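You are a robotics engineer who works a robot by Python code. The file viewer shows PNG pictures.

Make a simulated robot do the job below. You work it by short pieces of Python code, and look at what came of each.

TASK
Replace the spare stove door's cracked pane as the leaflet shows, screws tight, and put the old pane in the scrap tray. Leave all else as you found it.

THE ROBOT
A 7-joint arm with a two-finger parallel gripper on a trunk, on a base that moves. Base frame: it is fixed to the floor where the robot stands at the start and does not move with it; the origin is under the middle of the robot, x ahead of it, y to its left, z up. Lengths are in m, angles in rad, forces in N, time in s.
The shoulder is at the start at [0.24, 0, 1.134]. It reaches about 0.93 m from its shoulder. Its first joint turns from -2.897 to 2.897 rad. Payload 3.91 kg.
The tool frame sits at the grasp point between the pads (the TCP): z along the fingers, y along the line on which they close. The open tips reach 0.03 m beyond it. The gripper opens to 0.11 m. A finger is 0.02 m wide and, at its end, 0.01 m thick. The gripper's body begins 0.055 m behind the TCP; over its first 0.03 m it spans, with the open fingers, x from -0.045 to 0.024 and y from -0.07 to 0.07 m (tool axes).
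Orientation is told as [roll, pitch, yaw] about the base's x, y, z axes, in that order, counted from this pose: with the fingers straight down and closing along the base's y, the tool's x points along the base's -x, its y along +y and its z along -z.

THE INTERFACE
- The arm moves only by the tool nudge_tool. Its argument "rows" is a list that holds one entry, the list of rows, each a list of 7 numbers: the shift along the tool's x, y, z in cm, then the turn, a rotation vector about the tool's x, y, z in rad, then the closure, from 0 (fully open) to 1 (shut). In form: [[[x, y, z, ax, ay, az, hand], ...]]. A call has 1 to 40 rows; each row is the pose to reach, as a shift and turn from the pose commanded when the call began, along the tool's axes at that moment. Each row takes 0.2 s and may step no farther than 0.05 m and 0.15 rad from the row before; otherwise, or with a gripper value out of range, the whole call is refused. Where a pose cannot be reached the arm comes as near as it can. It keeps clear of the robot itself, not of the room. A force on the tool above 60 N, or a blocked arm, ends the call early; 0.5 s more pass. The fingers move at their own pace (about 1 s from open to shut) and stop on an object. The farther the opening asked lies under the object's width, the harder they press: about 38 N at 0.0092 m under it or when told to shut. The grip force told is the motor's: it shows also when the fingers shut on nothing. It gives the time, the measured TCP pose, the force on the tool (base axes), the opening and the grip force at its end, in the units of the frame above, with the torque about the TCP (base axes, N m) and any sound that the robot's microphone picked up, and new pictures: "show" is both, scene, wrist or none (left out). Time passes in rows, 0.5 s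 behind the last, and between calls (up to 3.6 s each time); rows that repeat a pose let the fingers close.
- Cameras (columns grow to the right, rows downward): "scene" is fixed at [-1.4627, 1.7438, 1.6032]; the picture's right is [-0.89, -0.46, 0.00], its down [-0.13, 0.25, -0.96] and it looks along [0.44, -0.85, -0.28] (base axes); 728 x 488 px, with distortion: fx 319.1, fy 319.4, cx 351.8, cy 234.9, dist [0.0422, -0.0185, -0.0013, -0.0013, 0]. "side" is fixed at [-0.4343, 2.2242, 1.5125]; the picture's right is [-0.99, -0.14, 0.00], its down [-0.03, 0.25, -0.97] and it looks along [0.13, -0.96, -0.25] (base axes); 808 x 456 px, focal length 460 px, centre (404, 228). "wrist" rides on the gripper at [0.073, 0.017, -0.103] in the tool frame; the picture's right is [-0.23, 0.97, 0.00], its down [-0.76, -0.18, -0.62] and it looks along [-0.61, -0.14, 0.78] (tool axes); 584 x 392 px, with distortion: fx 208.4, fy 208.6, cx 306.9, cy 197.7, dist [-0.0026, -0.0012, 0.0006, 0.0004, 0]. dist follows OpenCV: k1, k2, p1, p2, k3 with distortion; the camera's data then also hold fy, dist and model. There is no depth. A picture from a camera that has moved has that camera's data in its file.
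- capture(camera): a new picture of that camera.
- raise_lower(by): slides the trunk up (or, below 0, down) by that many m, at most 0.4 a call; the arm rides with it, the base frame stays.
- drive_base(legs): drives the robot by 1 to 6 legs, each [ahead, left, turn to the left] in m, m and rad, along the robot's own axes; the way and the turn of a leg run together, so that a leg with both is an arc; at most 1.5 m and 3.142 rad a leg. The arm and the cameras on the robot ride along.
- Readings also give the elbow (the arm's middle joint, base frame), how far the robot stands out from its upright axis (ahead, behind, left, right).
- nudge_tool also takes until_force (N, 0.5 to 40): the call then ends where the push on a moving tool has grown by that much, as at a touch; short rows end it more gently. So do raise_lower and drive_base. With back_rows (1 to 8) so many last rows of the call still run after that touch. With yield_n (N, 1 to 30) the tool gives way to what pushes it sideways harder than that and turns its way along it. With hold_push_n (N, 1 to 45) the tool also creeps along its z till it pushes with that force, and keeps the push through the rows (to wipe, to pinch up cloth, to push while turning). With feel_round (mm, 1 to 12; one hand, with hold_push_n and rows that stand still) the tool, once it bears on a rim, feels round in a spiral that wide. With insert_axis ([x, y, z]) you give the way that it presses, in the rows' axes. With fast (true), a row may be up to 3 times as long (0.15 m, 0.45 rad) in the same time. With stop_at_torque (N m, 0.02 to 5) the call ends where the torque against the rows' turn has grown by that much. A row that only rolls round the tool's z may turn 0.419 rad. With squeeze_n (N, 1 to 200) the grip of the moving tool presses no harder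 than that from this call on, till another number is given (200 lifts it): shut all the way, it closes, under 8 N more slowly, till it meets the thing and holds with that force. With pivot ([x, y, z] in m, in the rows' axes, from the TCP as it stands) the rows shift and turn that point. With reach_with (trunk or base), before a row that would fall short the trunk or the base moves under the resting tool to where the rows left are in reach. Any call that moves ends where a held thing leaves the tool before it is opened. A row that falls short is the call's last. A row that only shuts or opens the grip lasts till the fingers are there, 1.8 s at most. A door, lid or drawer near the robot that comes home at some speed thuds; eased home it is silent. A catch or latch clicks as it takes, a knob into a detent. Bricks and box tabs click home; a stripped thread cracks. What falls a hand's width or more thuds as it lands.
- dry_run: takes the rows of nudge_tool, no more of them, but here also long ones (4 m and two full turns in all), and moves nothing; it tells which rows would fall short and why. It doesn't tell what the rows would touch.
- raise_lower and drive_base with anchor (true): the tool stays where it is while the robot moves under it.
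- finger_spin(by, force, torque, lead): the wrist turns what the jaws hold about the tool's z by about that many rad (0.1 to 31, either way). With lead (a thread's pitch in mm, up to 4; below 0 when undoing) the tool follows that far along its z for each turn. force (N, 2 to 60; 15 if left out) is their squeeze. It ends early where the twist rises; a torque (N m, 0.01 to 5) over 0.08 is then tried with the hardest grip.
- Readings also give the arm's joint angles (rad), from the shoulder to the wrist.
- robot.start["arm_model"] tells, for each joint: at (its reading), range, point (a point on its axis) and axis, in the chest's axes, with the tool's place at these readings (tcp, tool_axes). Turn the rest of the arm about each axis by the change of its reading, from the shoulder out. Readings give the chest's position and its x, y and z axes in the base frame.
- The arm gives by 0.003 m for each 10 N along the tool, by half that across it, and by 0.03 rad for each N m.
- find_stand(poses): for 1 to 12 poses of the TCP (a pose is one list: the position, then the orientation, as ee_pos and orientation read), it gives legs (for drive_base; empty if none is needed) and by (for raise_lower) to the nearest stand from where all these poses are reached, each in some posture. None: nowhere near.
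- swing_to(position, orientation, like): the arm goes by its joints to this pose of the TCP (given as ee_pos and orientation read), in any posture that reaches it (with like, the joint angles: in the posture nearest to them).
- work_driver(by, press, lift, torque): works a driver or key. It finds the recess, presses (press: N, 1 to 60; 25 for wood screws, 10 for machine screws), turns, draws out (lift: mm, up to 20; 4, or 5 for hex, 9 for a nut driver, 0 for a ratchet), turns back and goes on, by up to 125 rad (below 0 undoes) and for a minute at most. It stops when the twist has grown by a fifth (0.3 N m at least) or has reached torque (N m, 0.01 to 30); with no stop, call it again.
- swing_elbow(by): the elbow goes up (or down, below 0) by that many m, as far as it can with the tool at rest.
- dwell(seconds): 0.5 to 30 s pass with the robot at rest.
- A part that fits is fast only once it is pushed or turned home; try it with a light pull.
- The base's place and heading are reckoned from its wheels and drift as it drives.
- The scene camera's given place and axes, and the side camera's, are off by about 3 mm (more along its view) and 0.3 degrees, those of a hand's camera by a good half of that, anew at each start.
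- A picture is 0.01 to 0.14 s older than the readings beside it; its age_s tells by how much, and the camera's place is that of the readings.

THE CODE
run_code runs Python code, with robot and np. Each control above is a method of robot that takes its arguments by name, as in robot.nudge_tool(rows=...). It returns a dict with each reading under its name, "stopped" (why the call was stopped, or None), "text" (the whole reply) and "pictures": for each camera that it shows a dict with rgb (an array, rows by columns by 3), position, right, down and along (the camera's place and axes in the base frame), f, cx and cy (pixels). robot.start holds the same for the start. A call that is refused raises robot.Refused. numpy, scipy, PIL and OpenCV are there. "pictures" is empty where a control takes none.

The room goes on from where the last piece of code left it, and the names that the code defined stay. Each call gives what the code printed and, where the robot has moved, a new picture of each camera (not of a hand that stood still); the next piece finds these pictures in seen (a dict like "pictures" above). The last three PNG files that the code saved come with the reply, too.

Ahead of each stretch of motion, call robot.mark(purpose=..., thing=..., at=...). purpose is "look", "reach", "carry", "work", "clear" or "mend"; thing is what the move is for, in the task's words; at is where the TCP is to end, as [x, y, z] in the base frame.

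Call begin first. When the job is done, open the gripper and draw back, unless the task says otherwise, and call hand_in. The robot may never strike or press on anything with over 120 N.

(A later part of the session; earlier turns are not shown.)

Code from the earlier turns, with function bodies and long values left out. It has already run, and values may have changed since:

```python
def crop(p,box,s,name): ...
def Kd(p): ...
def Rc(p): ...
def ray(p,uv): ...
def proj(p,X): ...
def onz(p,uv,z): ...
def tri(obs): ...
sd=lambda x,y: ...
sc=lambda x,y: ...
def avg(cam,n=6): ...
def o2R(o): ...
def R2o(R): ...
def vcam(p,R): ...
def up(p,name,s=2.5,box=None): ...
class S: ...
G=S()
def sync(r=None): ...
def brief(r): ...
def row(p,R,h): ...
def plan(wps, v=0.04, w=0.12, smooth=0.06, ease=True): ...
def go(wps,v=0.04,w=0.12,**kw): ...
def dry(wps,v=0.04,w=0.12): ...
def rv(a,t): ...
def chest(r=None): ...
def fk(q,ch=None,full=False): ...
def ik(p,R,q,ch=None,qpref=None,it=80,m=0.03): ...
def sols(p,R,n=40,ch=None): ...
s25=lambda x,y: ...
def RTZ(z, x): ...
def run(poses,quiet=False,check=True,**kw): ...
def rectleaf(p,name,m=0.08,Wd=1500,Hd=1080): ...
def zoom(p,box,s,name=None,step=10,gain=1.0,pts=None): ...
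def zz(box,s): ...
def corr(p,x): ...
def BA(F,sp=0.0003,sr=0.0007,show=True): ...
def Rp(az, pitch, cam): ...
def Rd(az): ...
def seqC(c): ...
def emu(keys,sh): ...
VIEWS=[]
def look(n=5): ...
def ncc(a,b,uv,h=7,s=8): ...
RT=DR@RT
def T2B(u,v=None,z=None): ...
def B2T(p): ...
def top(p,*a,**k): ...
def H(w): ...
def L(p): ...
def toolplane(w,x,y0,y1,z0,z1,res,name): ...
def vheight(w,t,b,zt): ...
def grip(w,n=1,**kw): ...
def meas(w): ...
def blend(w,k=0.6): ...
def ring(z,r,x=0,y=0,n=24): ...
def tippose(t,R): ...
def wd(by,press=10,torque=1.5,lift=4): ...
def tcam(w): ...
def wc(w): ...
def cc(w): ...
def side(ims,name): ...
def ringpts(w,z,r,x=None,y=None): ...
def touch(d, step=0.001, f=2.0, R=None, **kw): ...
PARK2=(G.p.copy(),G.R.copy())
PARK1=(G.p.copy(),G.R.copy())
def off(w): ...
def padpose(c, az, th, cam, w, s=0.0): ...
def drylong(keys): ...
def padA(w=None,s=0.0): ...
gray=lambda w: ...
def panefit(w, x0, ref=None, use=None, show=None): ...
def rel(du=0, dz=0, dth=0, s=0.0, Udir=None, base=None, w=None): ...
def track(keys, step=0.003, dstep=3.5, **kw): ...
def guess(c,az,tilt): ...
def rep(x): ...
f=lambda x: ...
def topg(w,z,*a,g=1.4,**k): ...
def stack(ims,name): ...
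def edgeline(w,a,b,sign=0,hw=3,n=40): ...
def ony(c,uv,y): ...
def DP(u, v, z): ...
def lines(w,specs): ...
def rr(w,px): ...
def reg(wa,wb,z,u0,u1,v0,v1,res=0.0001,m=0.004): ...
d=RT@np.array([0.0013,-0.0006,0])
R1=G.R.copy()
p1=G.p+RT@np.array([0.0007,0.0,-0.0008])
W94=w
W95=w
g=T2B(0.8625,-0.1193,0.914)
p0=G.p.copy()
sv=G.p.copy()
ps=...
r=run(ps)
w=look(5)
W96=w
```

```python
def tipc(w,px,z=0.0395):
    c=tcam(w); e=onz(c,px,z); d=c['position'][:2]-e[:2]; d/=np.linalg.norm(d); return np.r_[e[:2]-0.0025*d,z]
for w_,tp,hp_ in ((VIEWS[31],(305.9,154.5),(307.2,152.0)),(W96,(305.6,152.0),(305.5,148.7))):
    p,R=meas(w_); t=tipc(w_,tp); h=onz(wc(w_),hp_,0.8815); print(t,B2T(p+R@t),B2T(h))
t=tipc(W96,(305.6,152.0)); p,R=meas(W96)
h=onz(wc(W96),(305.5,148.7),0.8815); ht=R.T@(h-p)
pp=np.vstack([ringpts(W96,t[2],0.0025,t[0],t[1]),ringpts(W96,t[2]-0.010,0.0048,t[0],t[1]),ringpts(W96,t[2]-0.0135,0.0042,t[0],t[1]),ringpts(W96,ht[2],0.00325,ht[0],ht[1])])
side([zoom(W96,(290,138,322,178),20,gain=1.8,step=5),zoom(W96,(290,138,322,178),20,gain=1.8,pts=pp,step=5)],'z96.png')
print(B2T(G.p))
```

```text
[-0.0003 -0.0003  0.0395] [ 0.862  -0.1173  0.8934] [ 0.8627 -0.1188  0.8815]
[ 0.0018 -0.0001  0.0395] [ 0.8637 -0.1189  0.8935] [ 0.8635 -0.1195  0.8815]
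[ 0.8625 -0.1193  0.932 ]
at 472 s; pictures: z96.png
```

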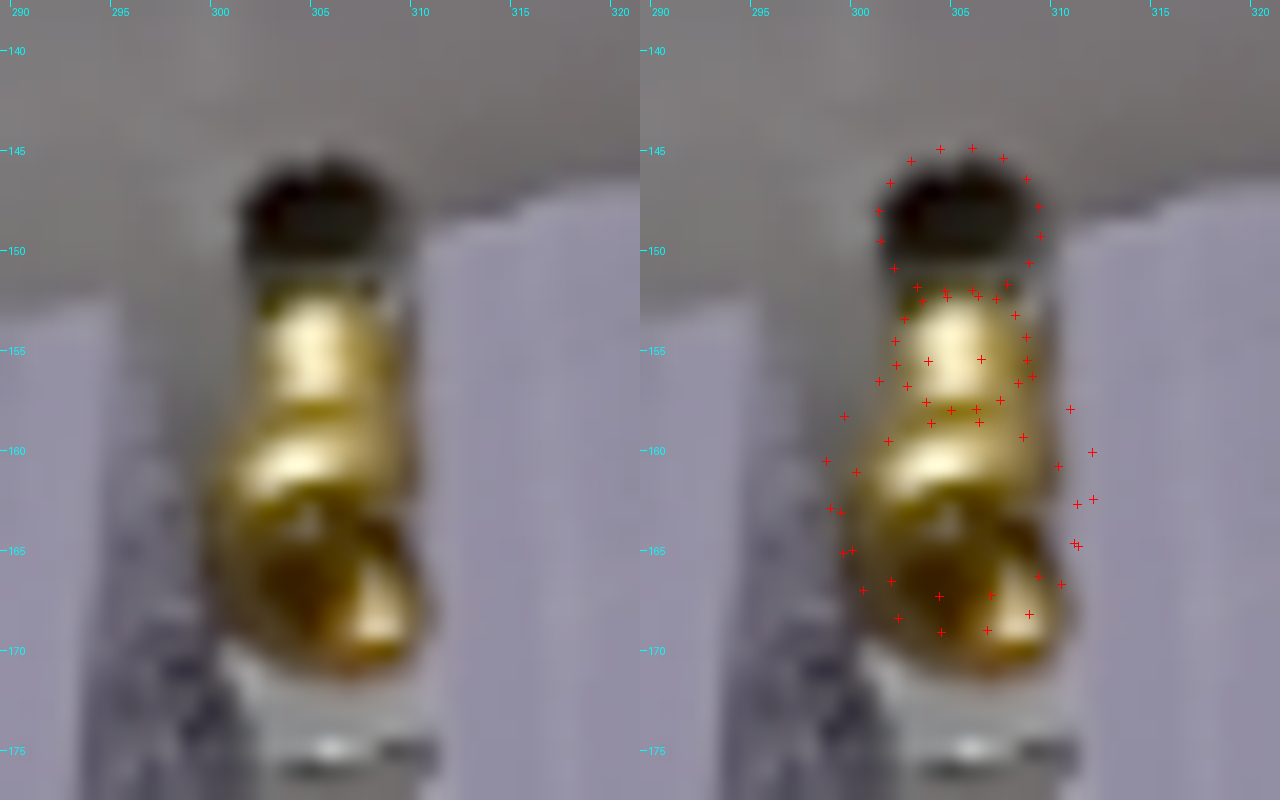

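```python
r=go([(G.p+RT@np.array([0.0,-0.0009,-0.0085]),None,None)],v=0.004)
w=look(8); W97=w; p,R=meas(w); print(B2T(p))
t=tipc(w,(305.6,152.0))
pp=np.vstack([ringpts(w,p[2]-0.8815,0.00325,t[0],t[1])])
side([zoom(w,(290,138,322,178),20,gain=1.8,step=5),zoom(w,(290,138,322,178),20,gain=1.8,pts=pp,step=5)],'z97.png')
print(reg(W96,w,0.8815,0.835,0.892,-0.108,-0.082),B2T(p+R@t))
```

```text
t 472.6 p [0.8779, 0.0297, 0.9243] o [0.001, -0.004, -1.407] F [-1.1, -0.3, 4.4] T [0.0, -0.01, 0.0] w 0.0089 gf 23.0 q [-0.567, 1.827, 1.738, 2.215, 1.457, 1.283, -2.389] elb [0.5816, 0.2156, 1.2283] stop None
   > joints allow a turn about the tool's z of: [5.411, -0.698]
   err mm [ 0.4 -1.1  0.8] rot [-0.004 -0.002  0.002]
[ 0.8632 -0.1215  0.9256]
(array([-0.0002,  0.0001]), np.float32(0.8270716)) [ 0.8631 -0.1199  0.886 ]
at 473 s; pictures: scene, wrist, side, z97.png
```

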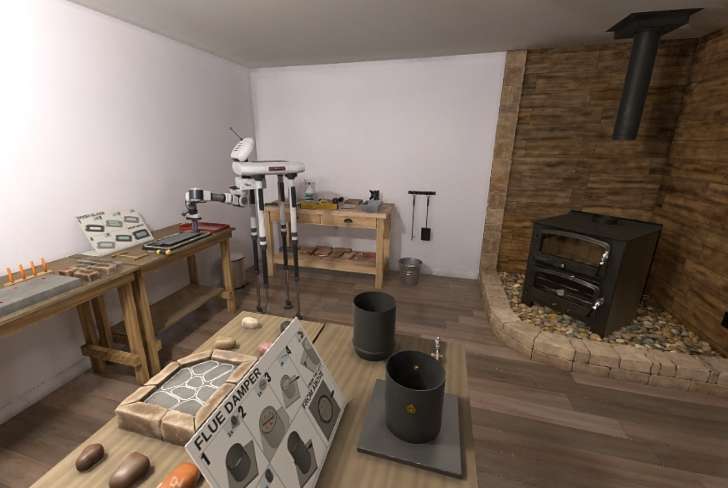

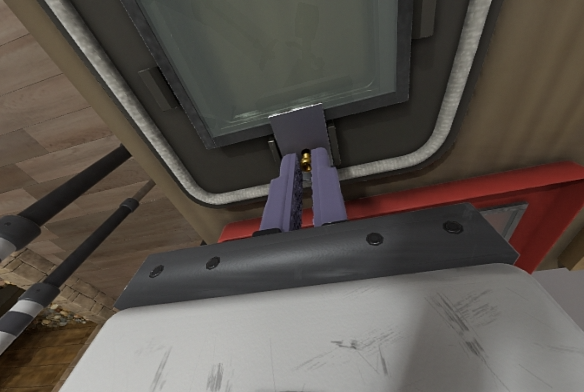

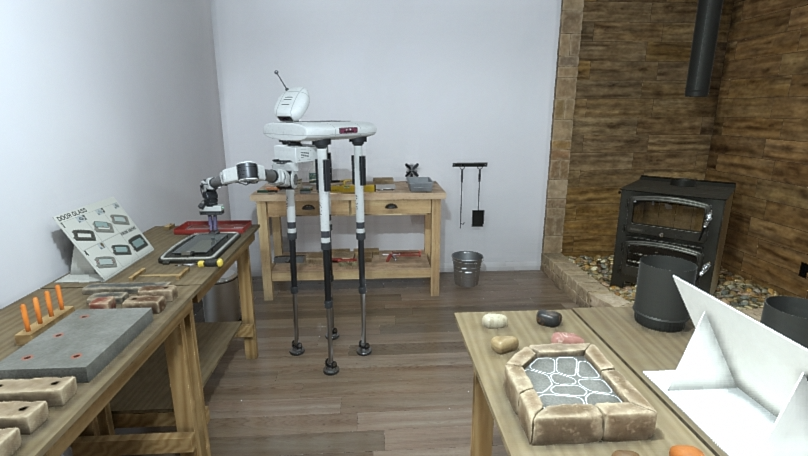

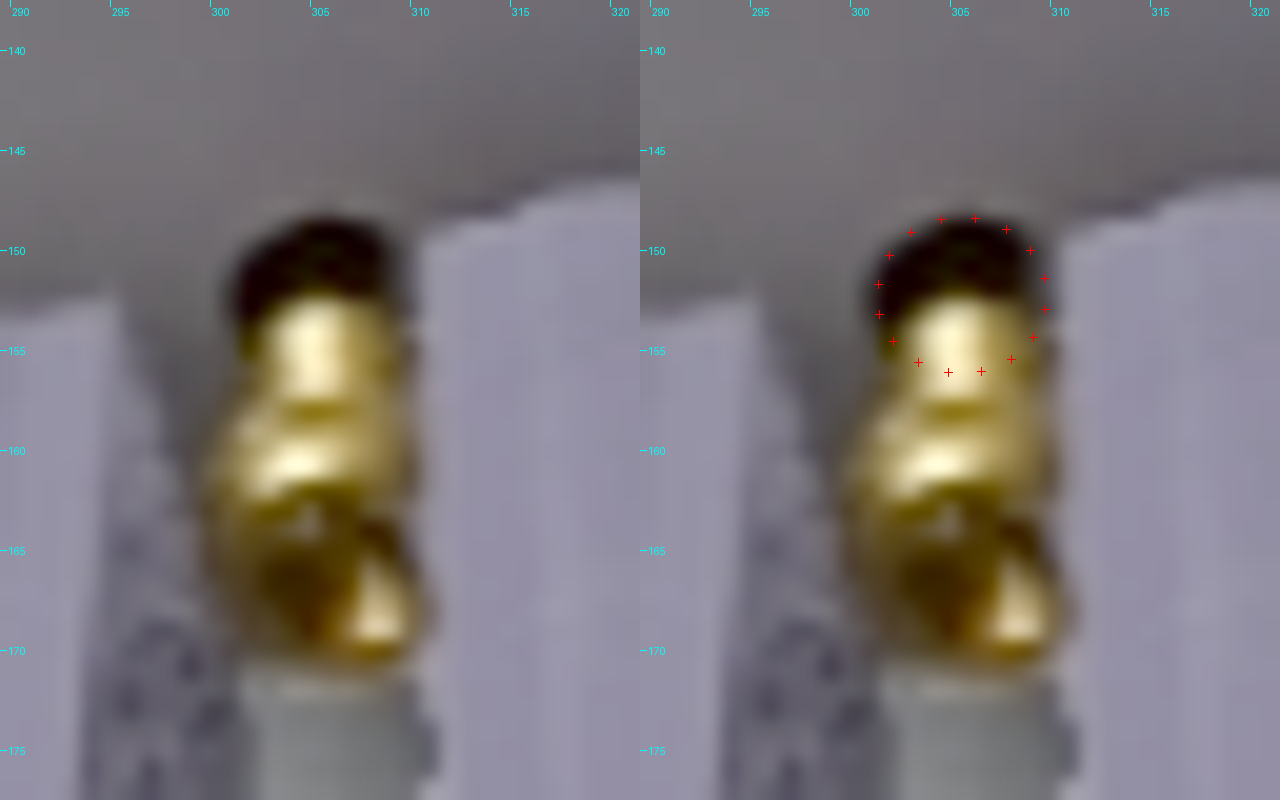

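```python
def padpts(w,sg):
    y=sg*w['r']['grip_width']/2
    return proj(tcam(w),np.array([[x,y,z] for x in (-0.01,0.01) for z in (0.03,0.025,0.02,0.01,0.0)]+[[0,y,0.03]]))
tab=lambda w: proj(wc(w),np.array([T2B(u,v,0.897) for u in np.arange(0.846,0.881,0.003) for v in (-0.1345,-0.1375)]))
side([zoom(W96,(280,140,335,210),10,gain=1.8,pts=tab(W96)),zoom(W97,(280,140,335,210),10,gain=1.8,pts=np.vstack([tab(W97),padpts(W97,-1)])),zoom(W97,(280,140,335,210),10,gain=1.8)],'z97.png')
x=VIEWS[63]
side([zoom(x,(190,150,275,240),8,gain=1.8,pts=padpts(x,-1)),zoom(x,(350,125,435,215),8,gain=1.8,pts=padpts(x,1))],'z63.png')
side([zoom(VIEWS[i],(280,140,335,210),10,gain=1.8,pts=np.vstack([tab(VIEWS[i]),padpts(VIEWS[i],-1)])) for i in (28,29,30)],'z30.png')
for i in (20,21,22,23,28,29,30,31): print(i,B2T(meas(VIEWS[i])[0]),B2T(VIEWS[i]['cmd'][0]),VIEWS[i]['r']['force'])
```

```text
20 [0.8596 0.2392 0.9336] [0.858  0.241  0.9335] [-0.2, -0.3, 0.2]
21 [0.8584 0.2412 0.9137] [0.8586 0.24   0.9135] [-0.4, 0.1, 0.6]
22 [0.8583 0.2411 0.9136] [0.8585 0.2405 0.9136] [-0.2, -0.5, -0.6]
23 [0.8586 0.2402 0.9297] [0.8585 0.2407 0.9316] [0.0, -0.3, -0.3]
28 [ 0.8637 -0.1192  0.9338] [ 0.863  -0.119   0.9335] [0.0, 0.2, -0.3]
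29 [ 0.8616 -0.1183  0.9142] [ 0.8627 -0.1186  0.9135] [0.1, -0.4, 0.4]
30 [ 0.8619 -0.1186  0.9148] [ 0.8624 -0.1185  0.9137] [-0.3, 1.1, 0.1]
31 [ 0.8626 -0.1171  0.9329] [ 0.8622 -0.1185  0.932 ] [1.1, -0.2, 0.7]
at 473 s; pictures: z97.png, z63.png, z30.png
```

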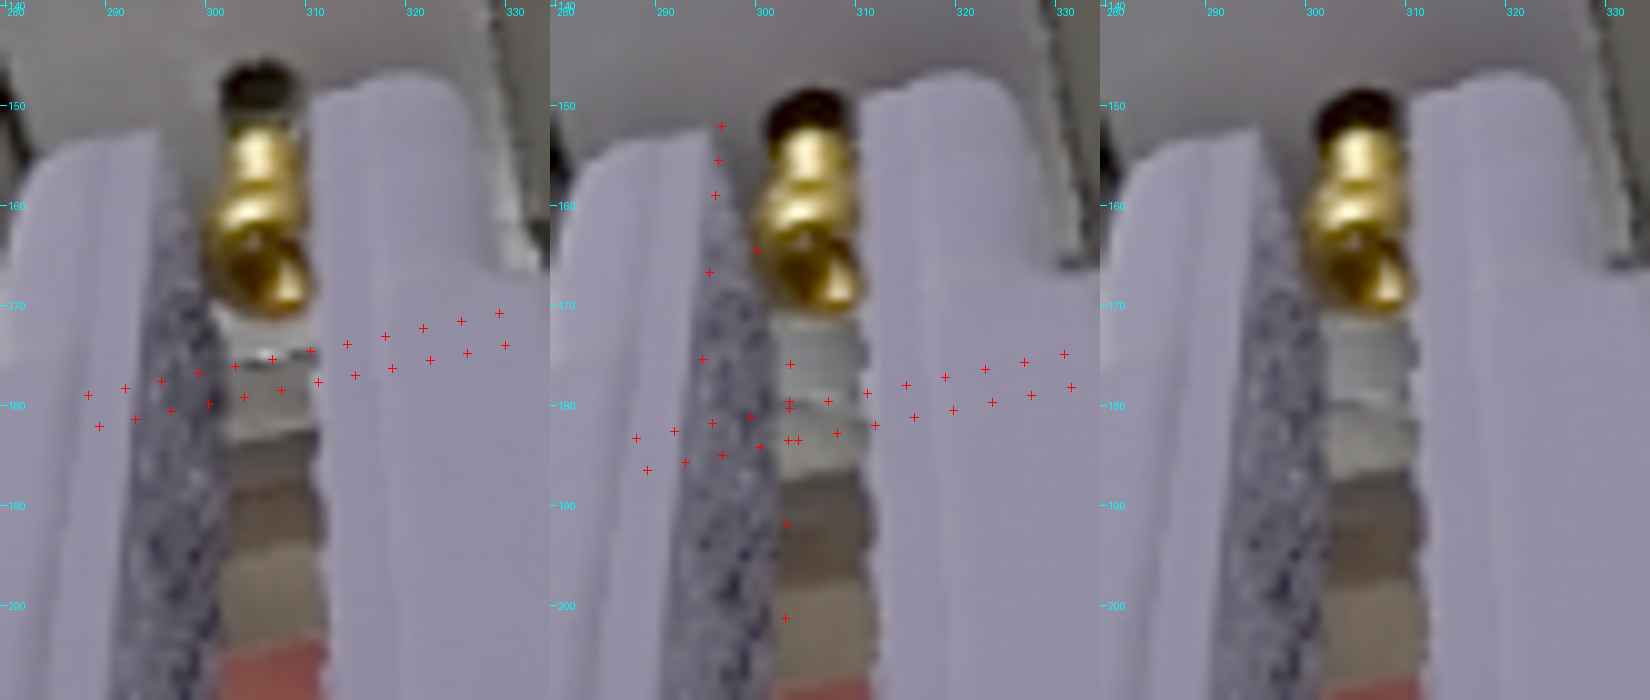

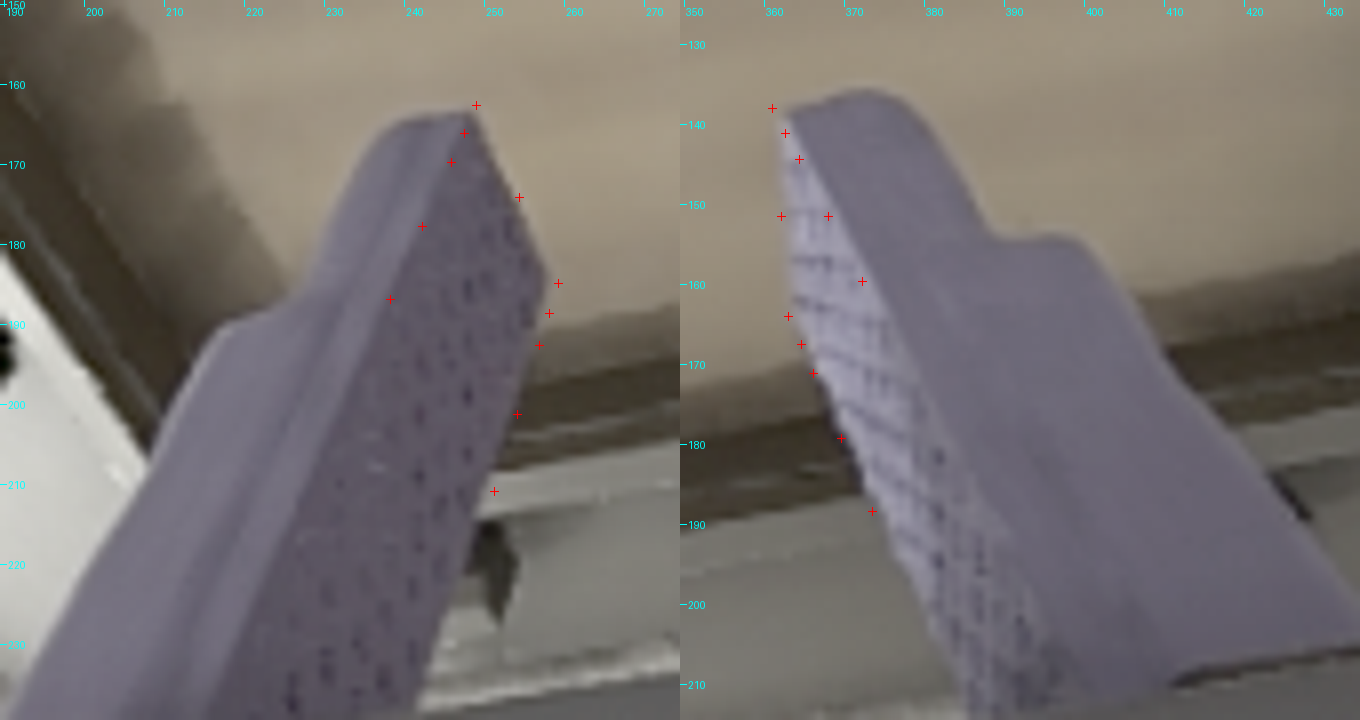

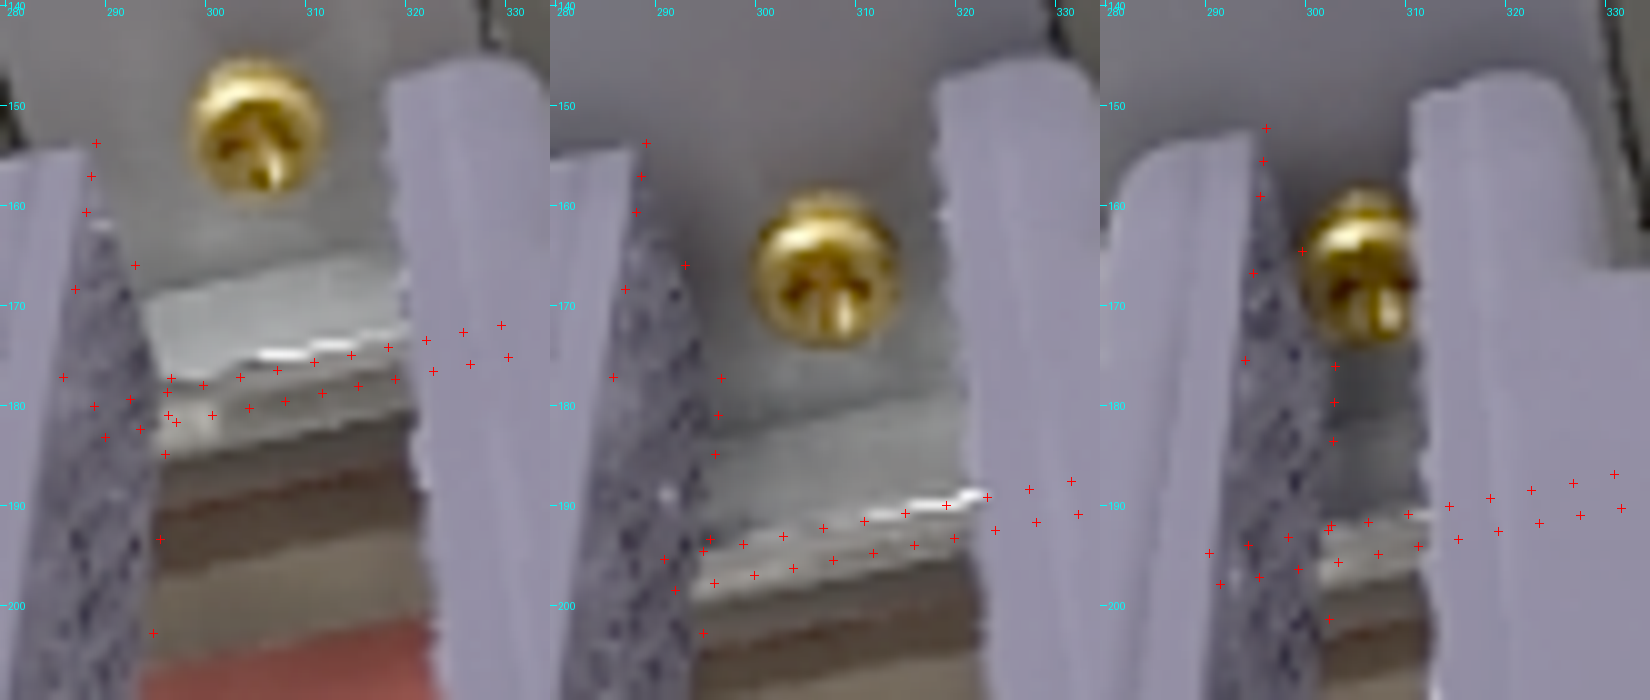

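```python
print([ (i,VIEWS[i]['r']['grip_width'],VIEWS[i]['r']['gripper_force']) for i in (22,23,24,25,26,30,31,32,33,34)])
p0=G.p.copy()
robot.mark(purpose='carry',thing='right screw',at=L(T2B(0.8625,-0.1193,0.9185)))
r=run([(p0+RT@np.array([0,0.0002,0.0018]),G.R,G.h),(p0+RT@np.array([-0.0002,0.0019,0.002]),G.R,G.h)],check=False)
w=look(8); W98=w; p,R=meas(w); print(B2T(p))
t=tipc(w,(305.6,152.3),0.043); print(t)
pp=np.vstack([ringpts(w,p[2]-0.8815,0.00325,t[0],t[1])])
side([zoom(w,(290,138,322,178),20,gain=1.8,step=5),zoom(w,(290,138,322,178),20,gain=1.8,pts=pp,step=5)],'z98.png')
print(reg(W96,w,0.8815,0.835,0.892,-0.108,-0.082),B2T(p+R@t))
```

```text
[(22, 0.0098, 20.8), (23, 0.0097, 19.2), (24, 0.0097, 20.2), (25, 0.0097, 19.6), (26, 0.0097, 19.8), (30, 0.0097, 19.1), (31, 0.0096, 18.4), (32, 0.0096, 19.0), (33, 0.0096, 18.8), (34, 0.0096, 19.0)]
t 473.3 p [0.8767, 0.0318, 0.9262] o [-0.001, -0.004, -1.407] F [0.2, 0.4, -0.7] T [-0.01, 0.01, -0.03] w 0.0089 gf 23.7 q [-0.572, 1.829, 1.737, 2.215, 1.454, 1.283, -2.382] elb [0.5791, 0.215, 1.229] stop None
   > joints allow a turn about the tool's z of: [5.411, -0.698]
   err mm [-0.3 -0.8  0.7] rot [-0.004  0.     0.002]
[ 0.8622 -0.1197  0.926 ]
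[-0.0001 -0.0006  0.043 ]
(array([-0.0009,  0.    ]), np.float32(0.749601)) [ 0.8616 -0.12    0.883 ]
at 473 s; pictures: scene, wrist, side, z98.png
```

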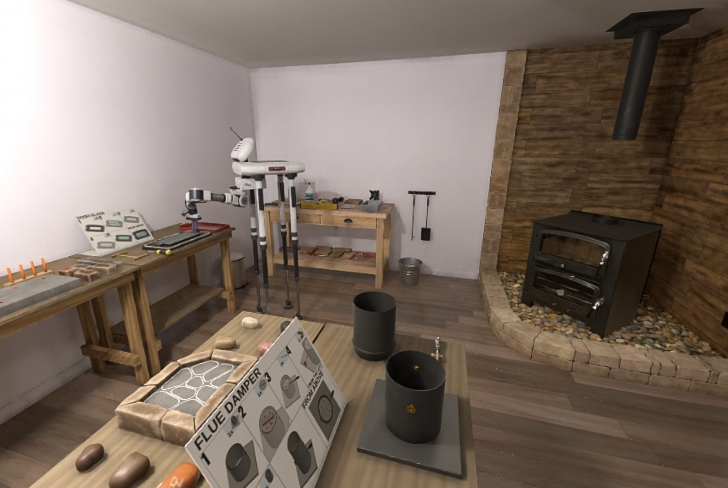

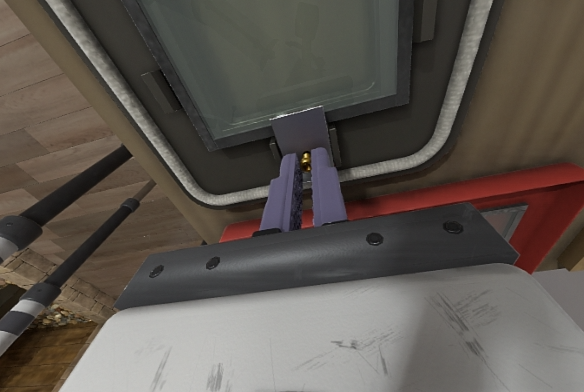

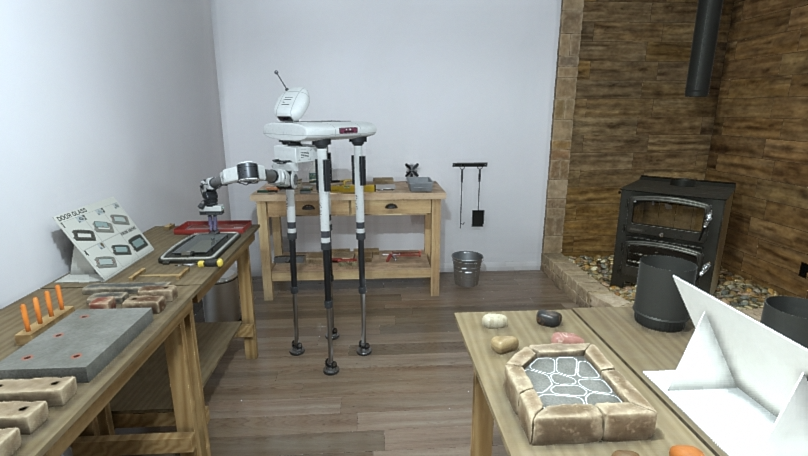

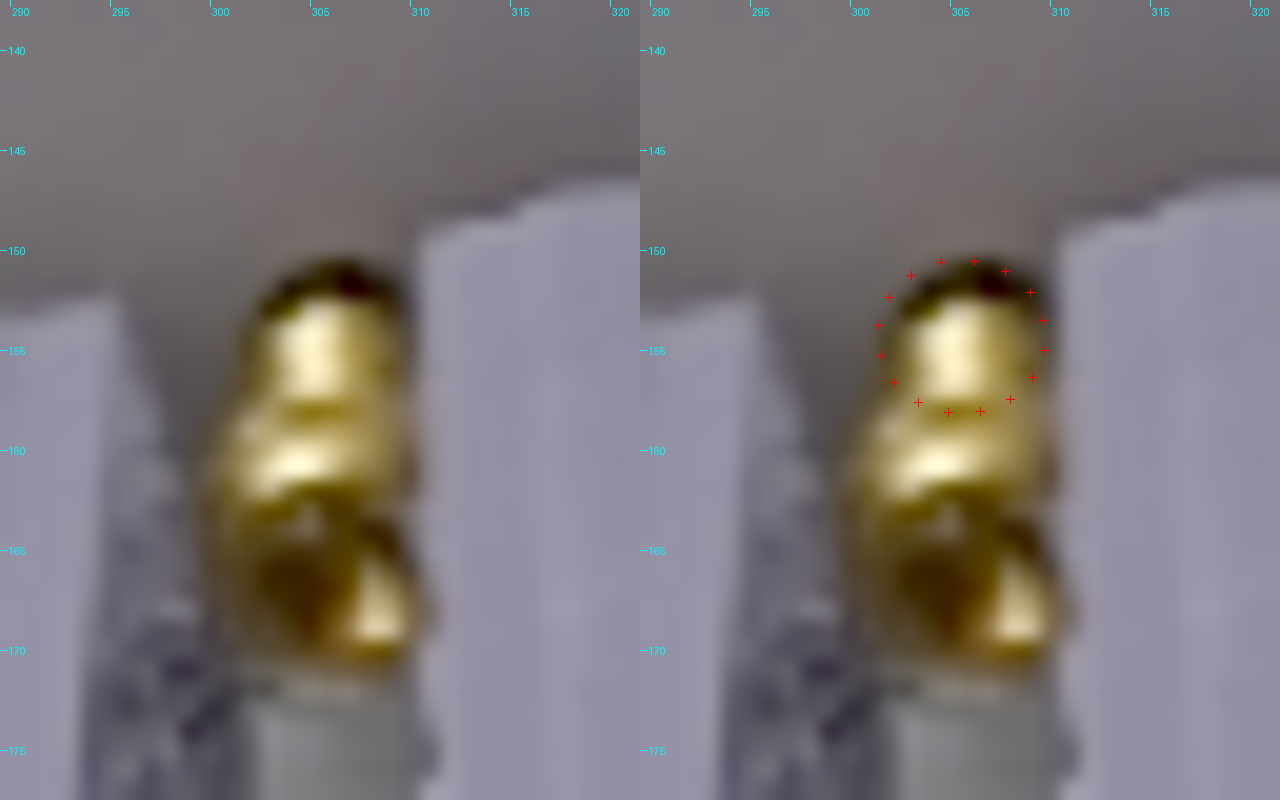

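```python
def down(d0,dist,step=0.001,f=2.0):
    p1=G.p+RT@np.array(d0); R1=G.R.copy()
    r=run([(p1+[0,0,-z],R1,G.h) for z in np.arange(step*0.5,dist+1e-6,step)],until_force=f)
    w=look(8)
    if r['stopped']: G.p=np.r_[p1[:2],meas(w)[0][2]]; G.R=R1
    print('   at',B2T(meas(w)[0])); return w
w=down([0.0003,0.0002,0],0.0096); W99=w
side([zoom(x,(285,138,327,185),16,gain=1.8,step=5) for x in (VIEWS[30],w)],'z99.png')
print(reg(W96,w,0.8815,0.835,0.892,-0.108,-0.082))
```

```text
t 475.7 p [0.8769, 0.0329, 0.9166] o [-0.001, -0.002, -1.407] F [-0.9, 0.1, -0.4] T [-0.01, 0.05, 0.01] w 0.0089 gf 23.6 q [-0.567, 1.82, 1.758, 2.213, 1.473, 1.274, -2.386] elb [0.5812, 0.2173, 1.2237] stop stopped in row 9: the force on the tool changed by as much as was asked; the commanded pose now lies on the row's line, as far along as the tool got
   > joints allow a turn about the tool's z of: [5.411, -0.698]
   > stopped in row 9: the force on the tool changed by as much as was asked; the commanded pose now lies on the row's line, as far along as the tool got
   err mm [0. 0. 0.] rot [0. 0. 0.]
   at [ 0.8619 -0.1186  0.917 ]
(array([-0.001 ,  0.0005]), np.float32(0.83536905))
at 476 s; pictures: scene, wrist, side, z99.png
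```

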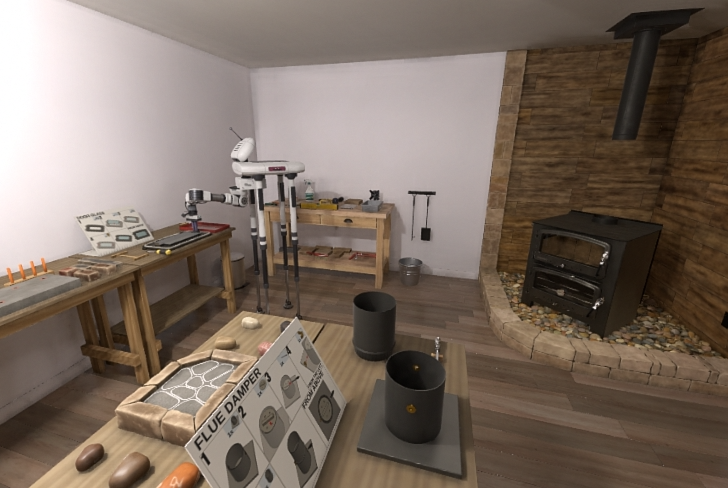

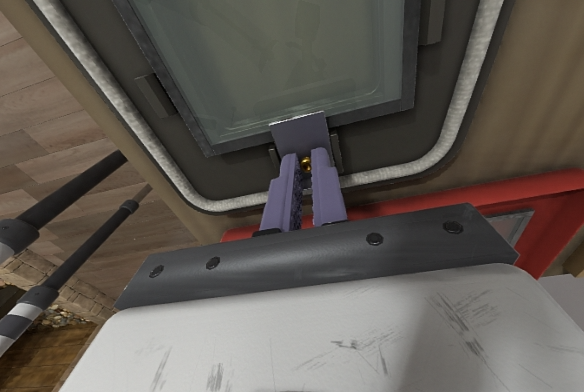

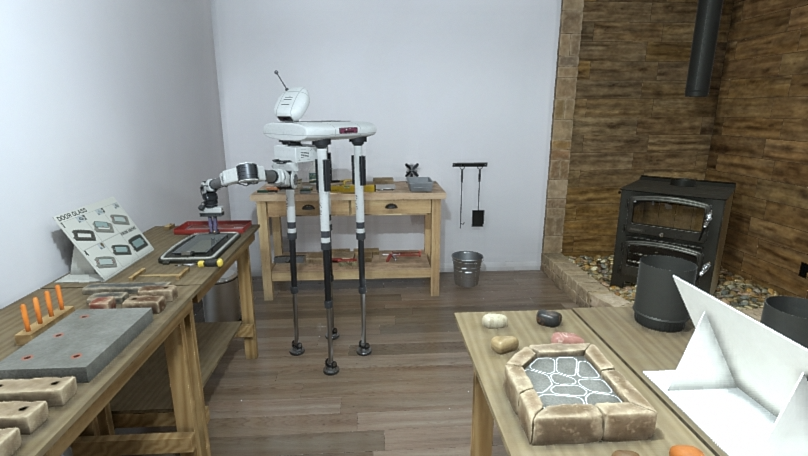

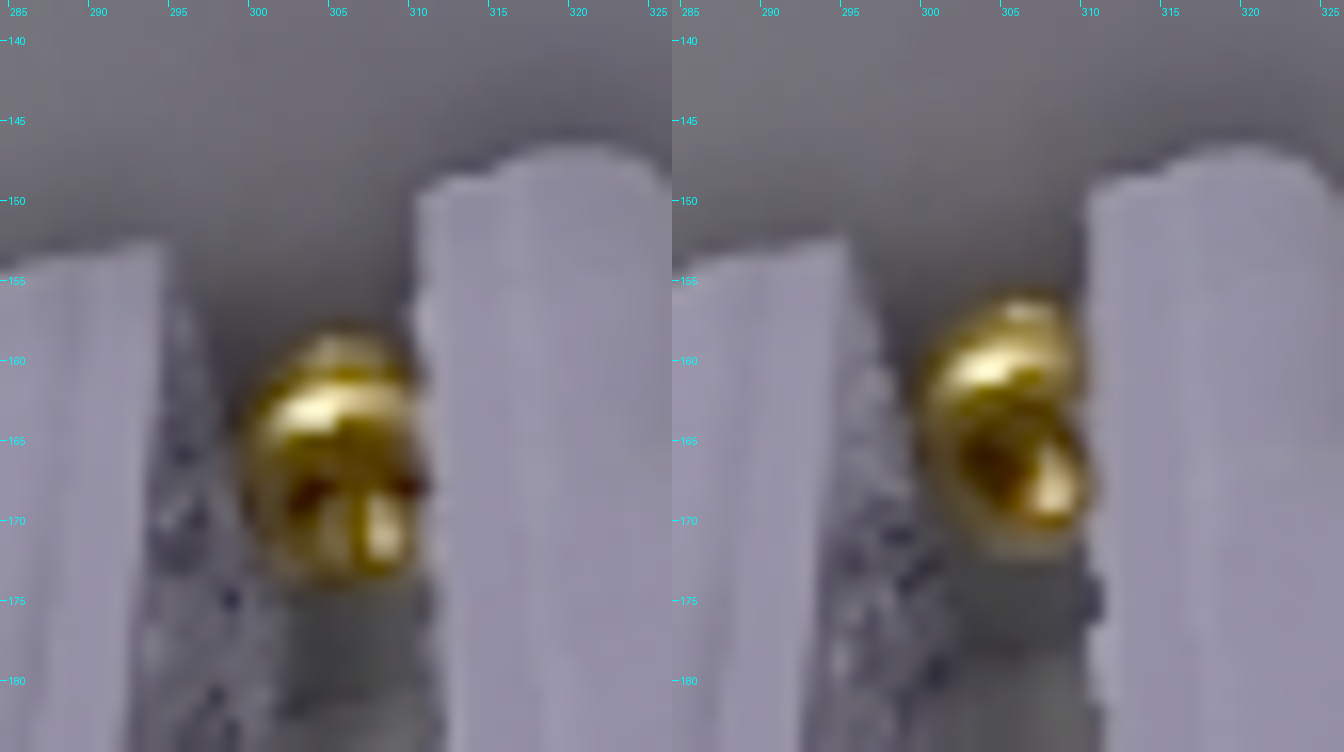

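```python
robot.mark(purpose='clear',thing='right screw',at=L(G.p+[0,0,0.03]))
r=grip(0.02,1)
w=look(5); W100=w; print(B2T(meas(w)[0]))
side([zoom(x,(280,138,335,200),12,gain=1.5,step=5) for x in (VIEWS[29],w)],'z100.png')
g=PARK2[0]
robot.mark(purpose='reach',thing='left screw',at=L(g))
r=go([(G.p+[0,0,0.03],None,None),(T2B(0.895,-0.143,0.96),None,None),(g+[0,0,0.05],PARK2[1],None),(g+[0,0,0.018],None,None)],v=0.032)
w=look(5); W101=w; print(B2T(meas(w)[0]))
side([zoom(x,(280,135,335,210),9,gain=1.3,step=5) for x in (VIEWS[27],W94,w)],'z101.png')
side([topg(x,0.872,1.17,1.21,-0.385,-0.34,0.0001,None,0.005) for x in (VIEWS[27],W94,w)],'t101.png')
```

```text
t 476.3 p [0.8789, 0.0309, 0.9177] o [-0.001, -0.002, -1.407] F [-0.4, 0.6, 0.4] T [-0.04, 0.0, 0.01] w 0.0201 gf 0.0 q [-0.565, 1.82, 1.758, 2.213, 1.473, 1.274, -2.389] elb [0.5847, 0.2191, 1.2247] stop None
   > mean force: [-0.31, 0.71, 0.45]
   > joints allow a turn about the tool's z of: [5.411, -0.698]
   err mm [ 1.6 -2.   0.7] rot [-0.002  0.001  0.002]
[ 0.8641 -0.1199  0.9174]
t 480.1 p [1.2394, -0.1577, 0.9183] o [-0.001, -0.002, -1.407] F [0.2, 0.2, -0.7] T [0.0, 0.03, 0.01] w 0.0201 gf 0.1 q [0.7, 1.614, 1.805, 0.59, 1.347, 1.48, -2.054] elb [0.887, -0.0733, 1.1474] stop None
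   > joints allow a turn about the tool's z of: [5.061, -0.873]
   err mm [ 0.3 -2.   0.9] rot [-0.002  0.001  0.002]
[ 1.189  -0.3639  0.9183]
at 480 s; pictures: scene, wrist, side, z100.png, z101.png, t101.png
```

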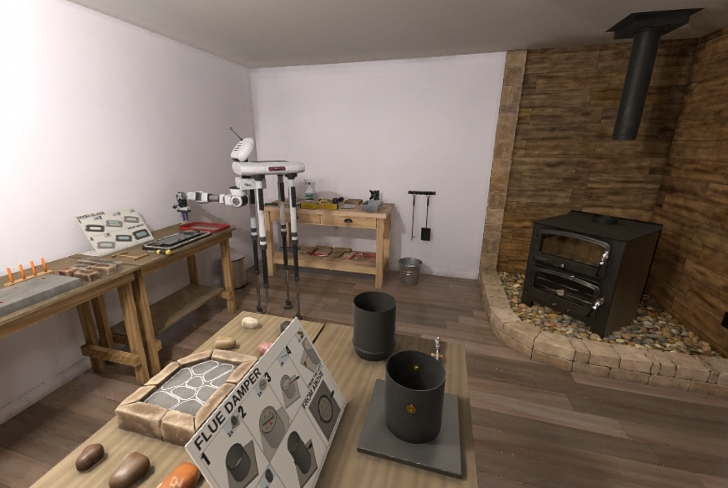

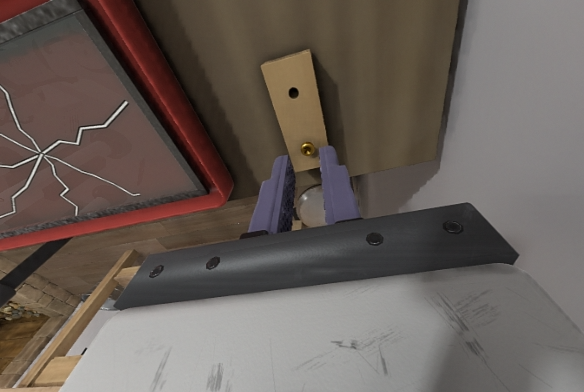

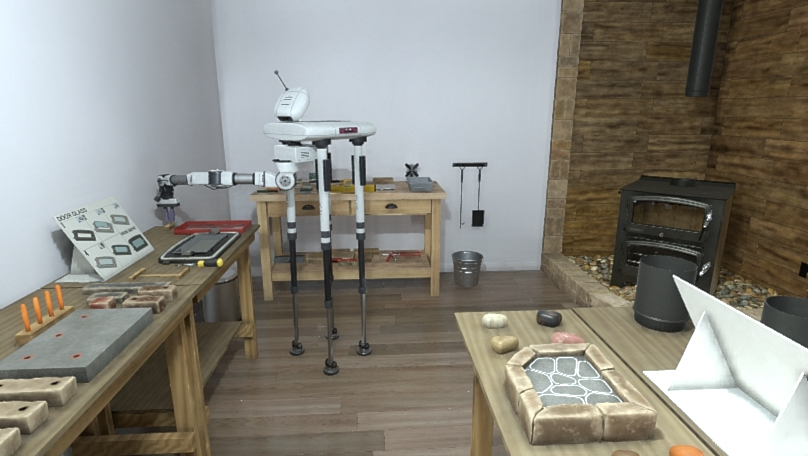

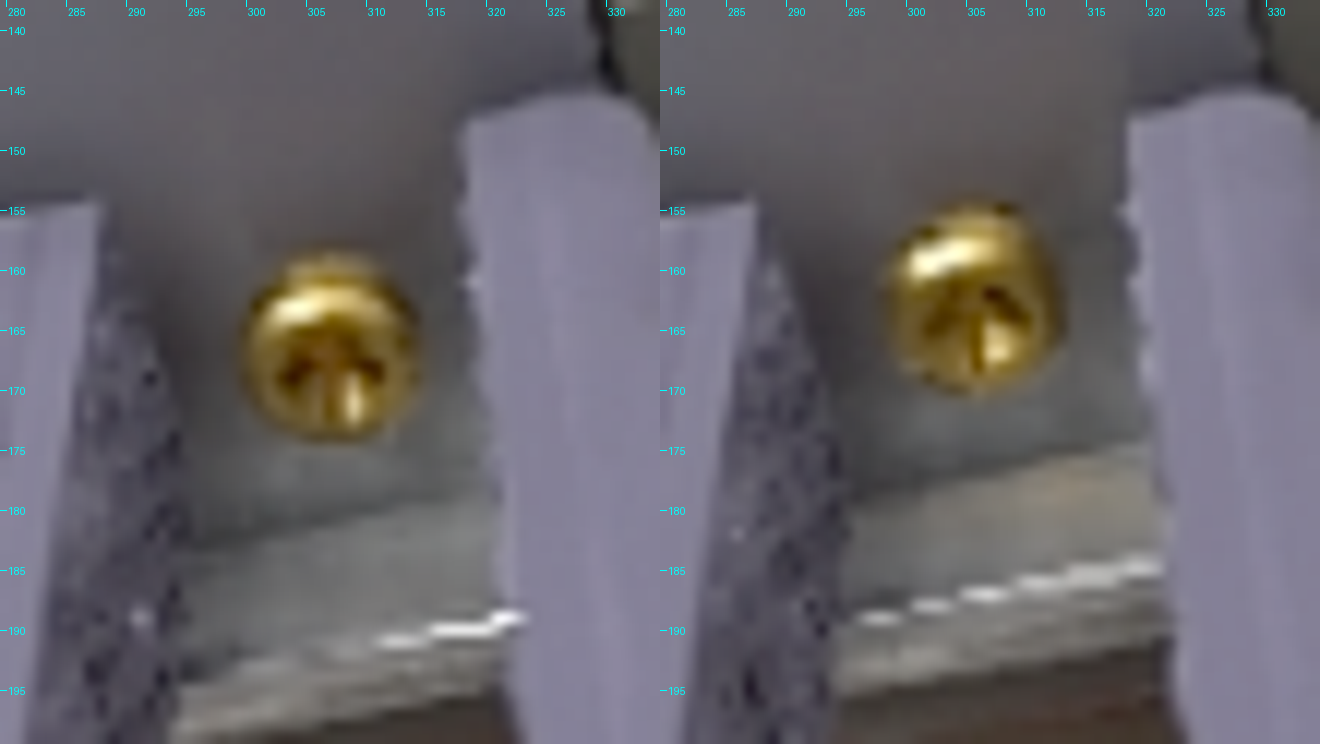

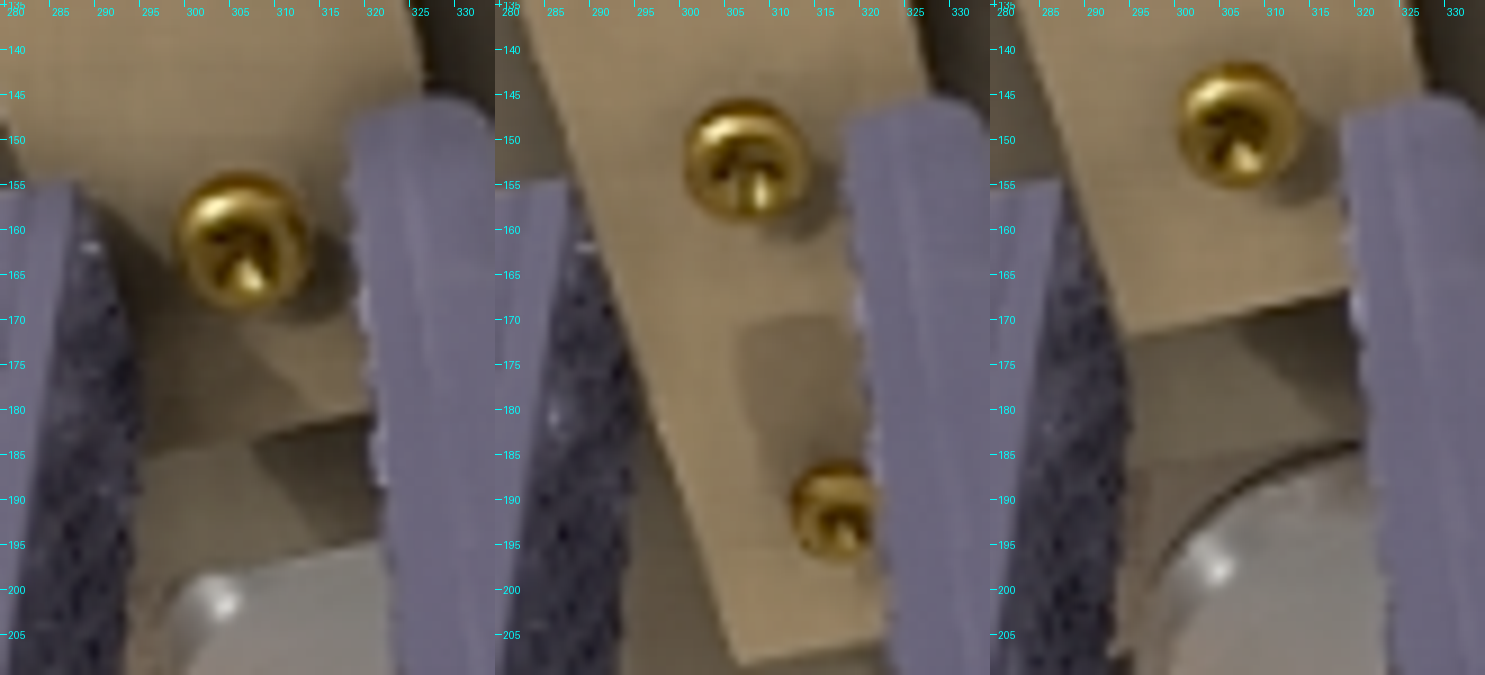

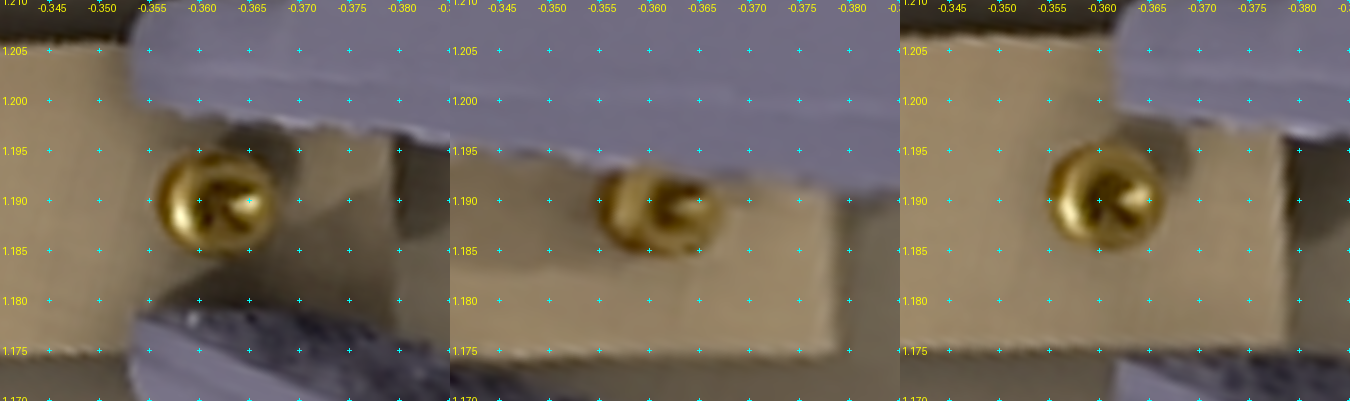

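```python
g=T2B(1.1903,-0.3598,0.8987)
robot.mark(purpose='reach',thing='left screw',at=L(g))
ps=plan([(g+[0,0,0.004],None,None)],v=0.005,ease=False)+[(g+[0,0,z],G.R,G.h) for z in (0.002,0.001,0)]
r=run(ps,until_force=2.5)
if r['stopped']:
    w=look(2); G.p=np.r_[g[:2],meas(w)[0][2]]; G.R=PARK2[1]
r=grip(0.0,1,squeeze_n=20)
w=look(5); W102=w; print(B2T(meas(w)[0]))
side([zoom(x,(280,135,335,190),9,gain=1.3,step=5) for x in (VIEWS[26],W95,w)],'z102.png')
```

```text
t 481.7 p [1.2388, -0.1532, 0.9007] o [-0.001, -0.002, -1.407] F [-0.4, -0.6, -0.3] T [-0.03, -0.02, 0.02] w 0.0201 gf 0.1 q [0.707, 1.587, 1.81, 0.565, 1.356, 1.457, -2.039] elb [0.8911, -0.0763, 1.1383] stop None
   > joints allow a turn about the tool's z of: [5.061, -0.873]
   err mm [-0.8 -0.2  2. ] rot [-0.002  0.001  0.002]
t 482.9 p [1.2387, -0.153, 0.9007] o [-0.001, -0.004, -1.407] F [-0.3, -0.1, -0.4] T [-0.04, 0.0, 0.0] w 0.0098 gf 18.3 q [0.707, 1.587, 1.81, 0.567, 1.356, 1.457, -2.039] elb [0.8911, -0.0763, 1.1383] stop None
   > mean force: [-0.03, 0.06, 0.06]
   > joints allow a turn about the tool's z of: [5.061, -0.873]
   err mm [-0.9 -0.   2. ] rot [-0.004  0.     0.002]
[ 1.1902 -0.3605  0.9007]
at 483 s; pictures: scene, wrist, side, z102.png
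```

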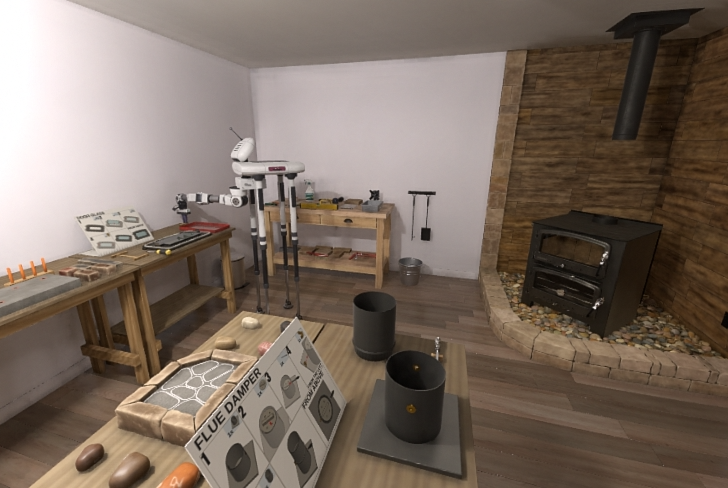

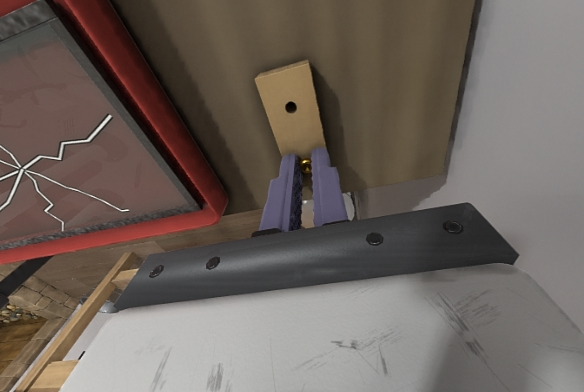

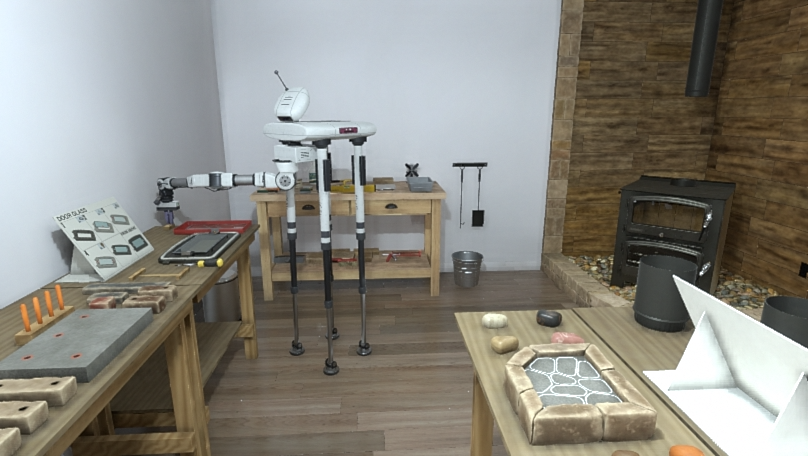

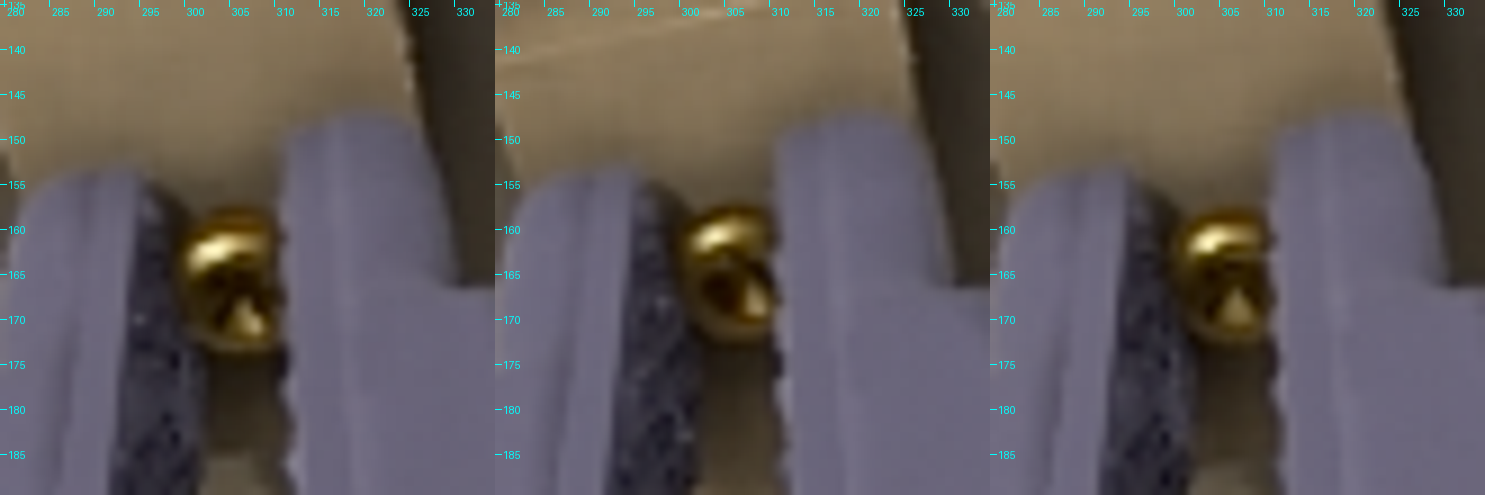

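```python
g=T2B(0.8585,0.2405,0.917); p0=G.p.copy()
robot.mark(purpose='carry',thing='left screw',at=L(g))
ps=[(p0+[0,0,z],G.R,G.h) for z in (0.004,0.010)]
sv=G.p.copy(); G.p=ps[-1][0]
ps+=plan([(p0+[0,0,0.037],None,None),(T2B(1.165,-0.315,0.958),None,None),(g+[0,0,0.045],None,None),(g+[0,0,0.013],None,None)],v=0.032); G.p=sv
r=run(ps)
w=look(8); W103=w; p,R=meas(w); print(B2T(p))
side([zoom(x,(285,130,327,180),12,gain=1.6,step=5) for x in (VIEWS[23],W96,w)],'z103.png')
side([topg(x,0.8815,0.830,0.895,0.200,0.268,0.0001,None,0.01,g=1.8) for x in (VIEWS[23],w)],'t103.png')
```

```text
t 488.8 p [0.8154, 0.3852, 0.9311] o [-0.001, -0.004, -1.407] F [1.0, 0.2, 0.1] T [-0.02, 0.02, -0.05] w 0.0098 gf 18.0 q [-0.806, 1.716, 1.761, 1.415, 1.393, 1.41, -1.361] elb [0.4981, 0.225, 1.1854] stop None
   > joints allow a turn about the tool's z of: [4.363, -1.92]
   err mm [-0.1 -0.9  1.1] rot [-0.004  0.     0.002]
[0.8587 0.239  0.9308]
at 489 s; pictures: scene, wrist, side, z103.png, t103.png
```

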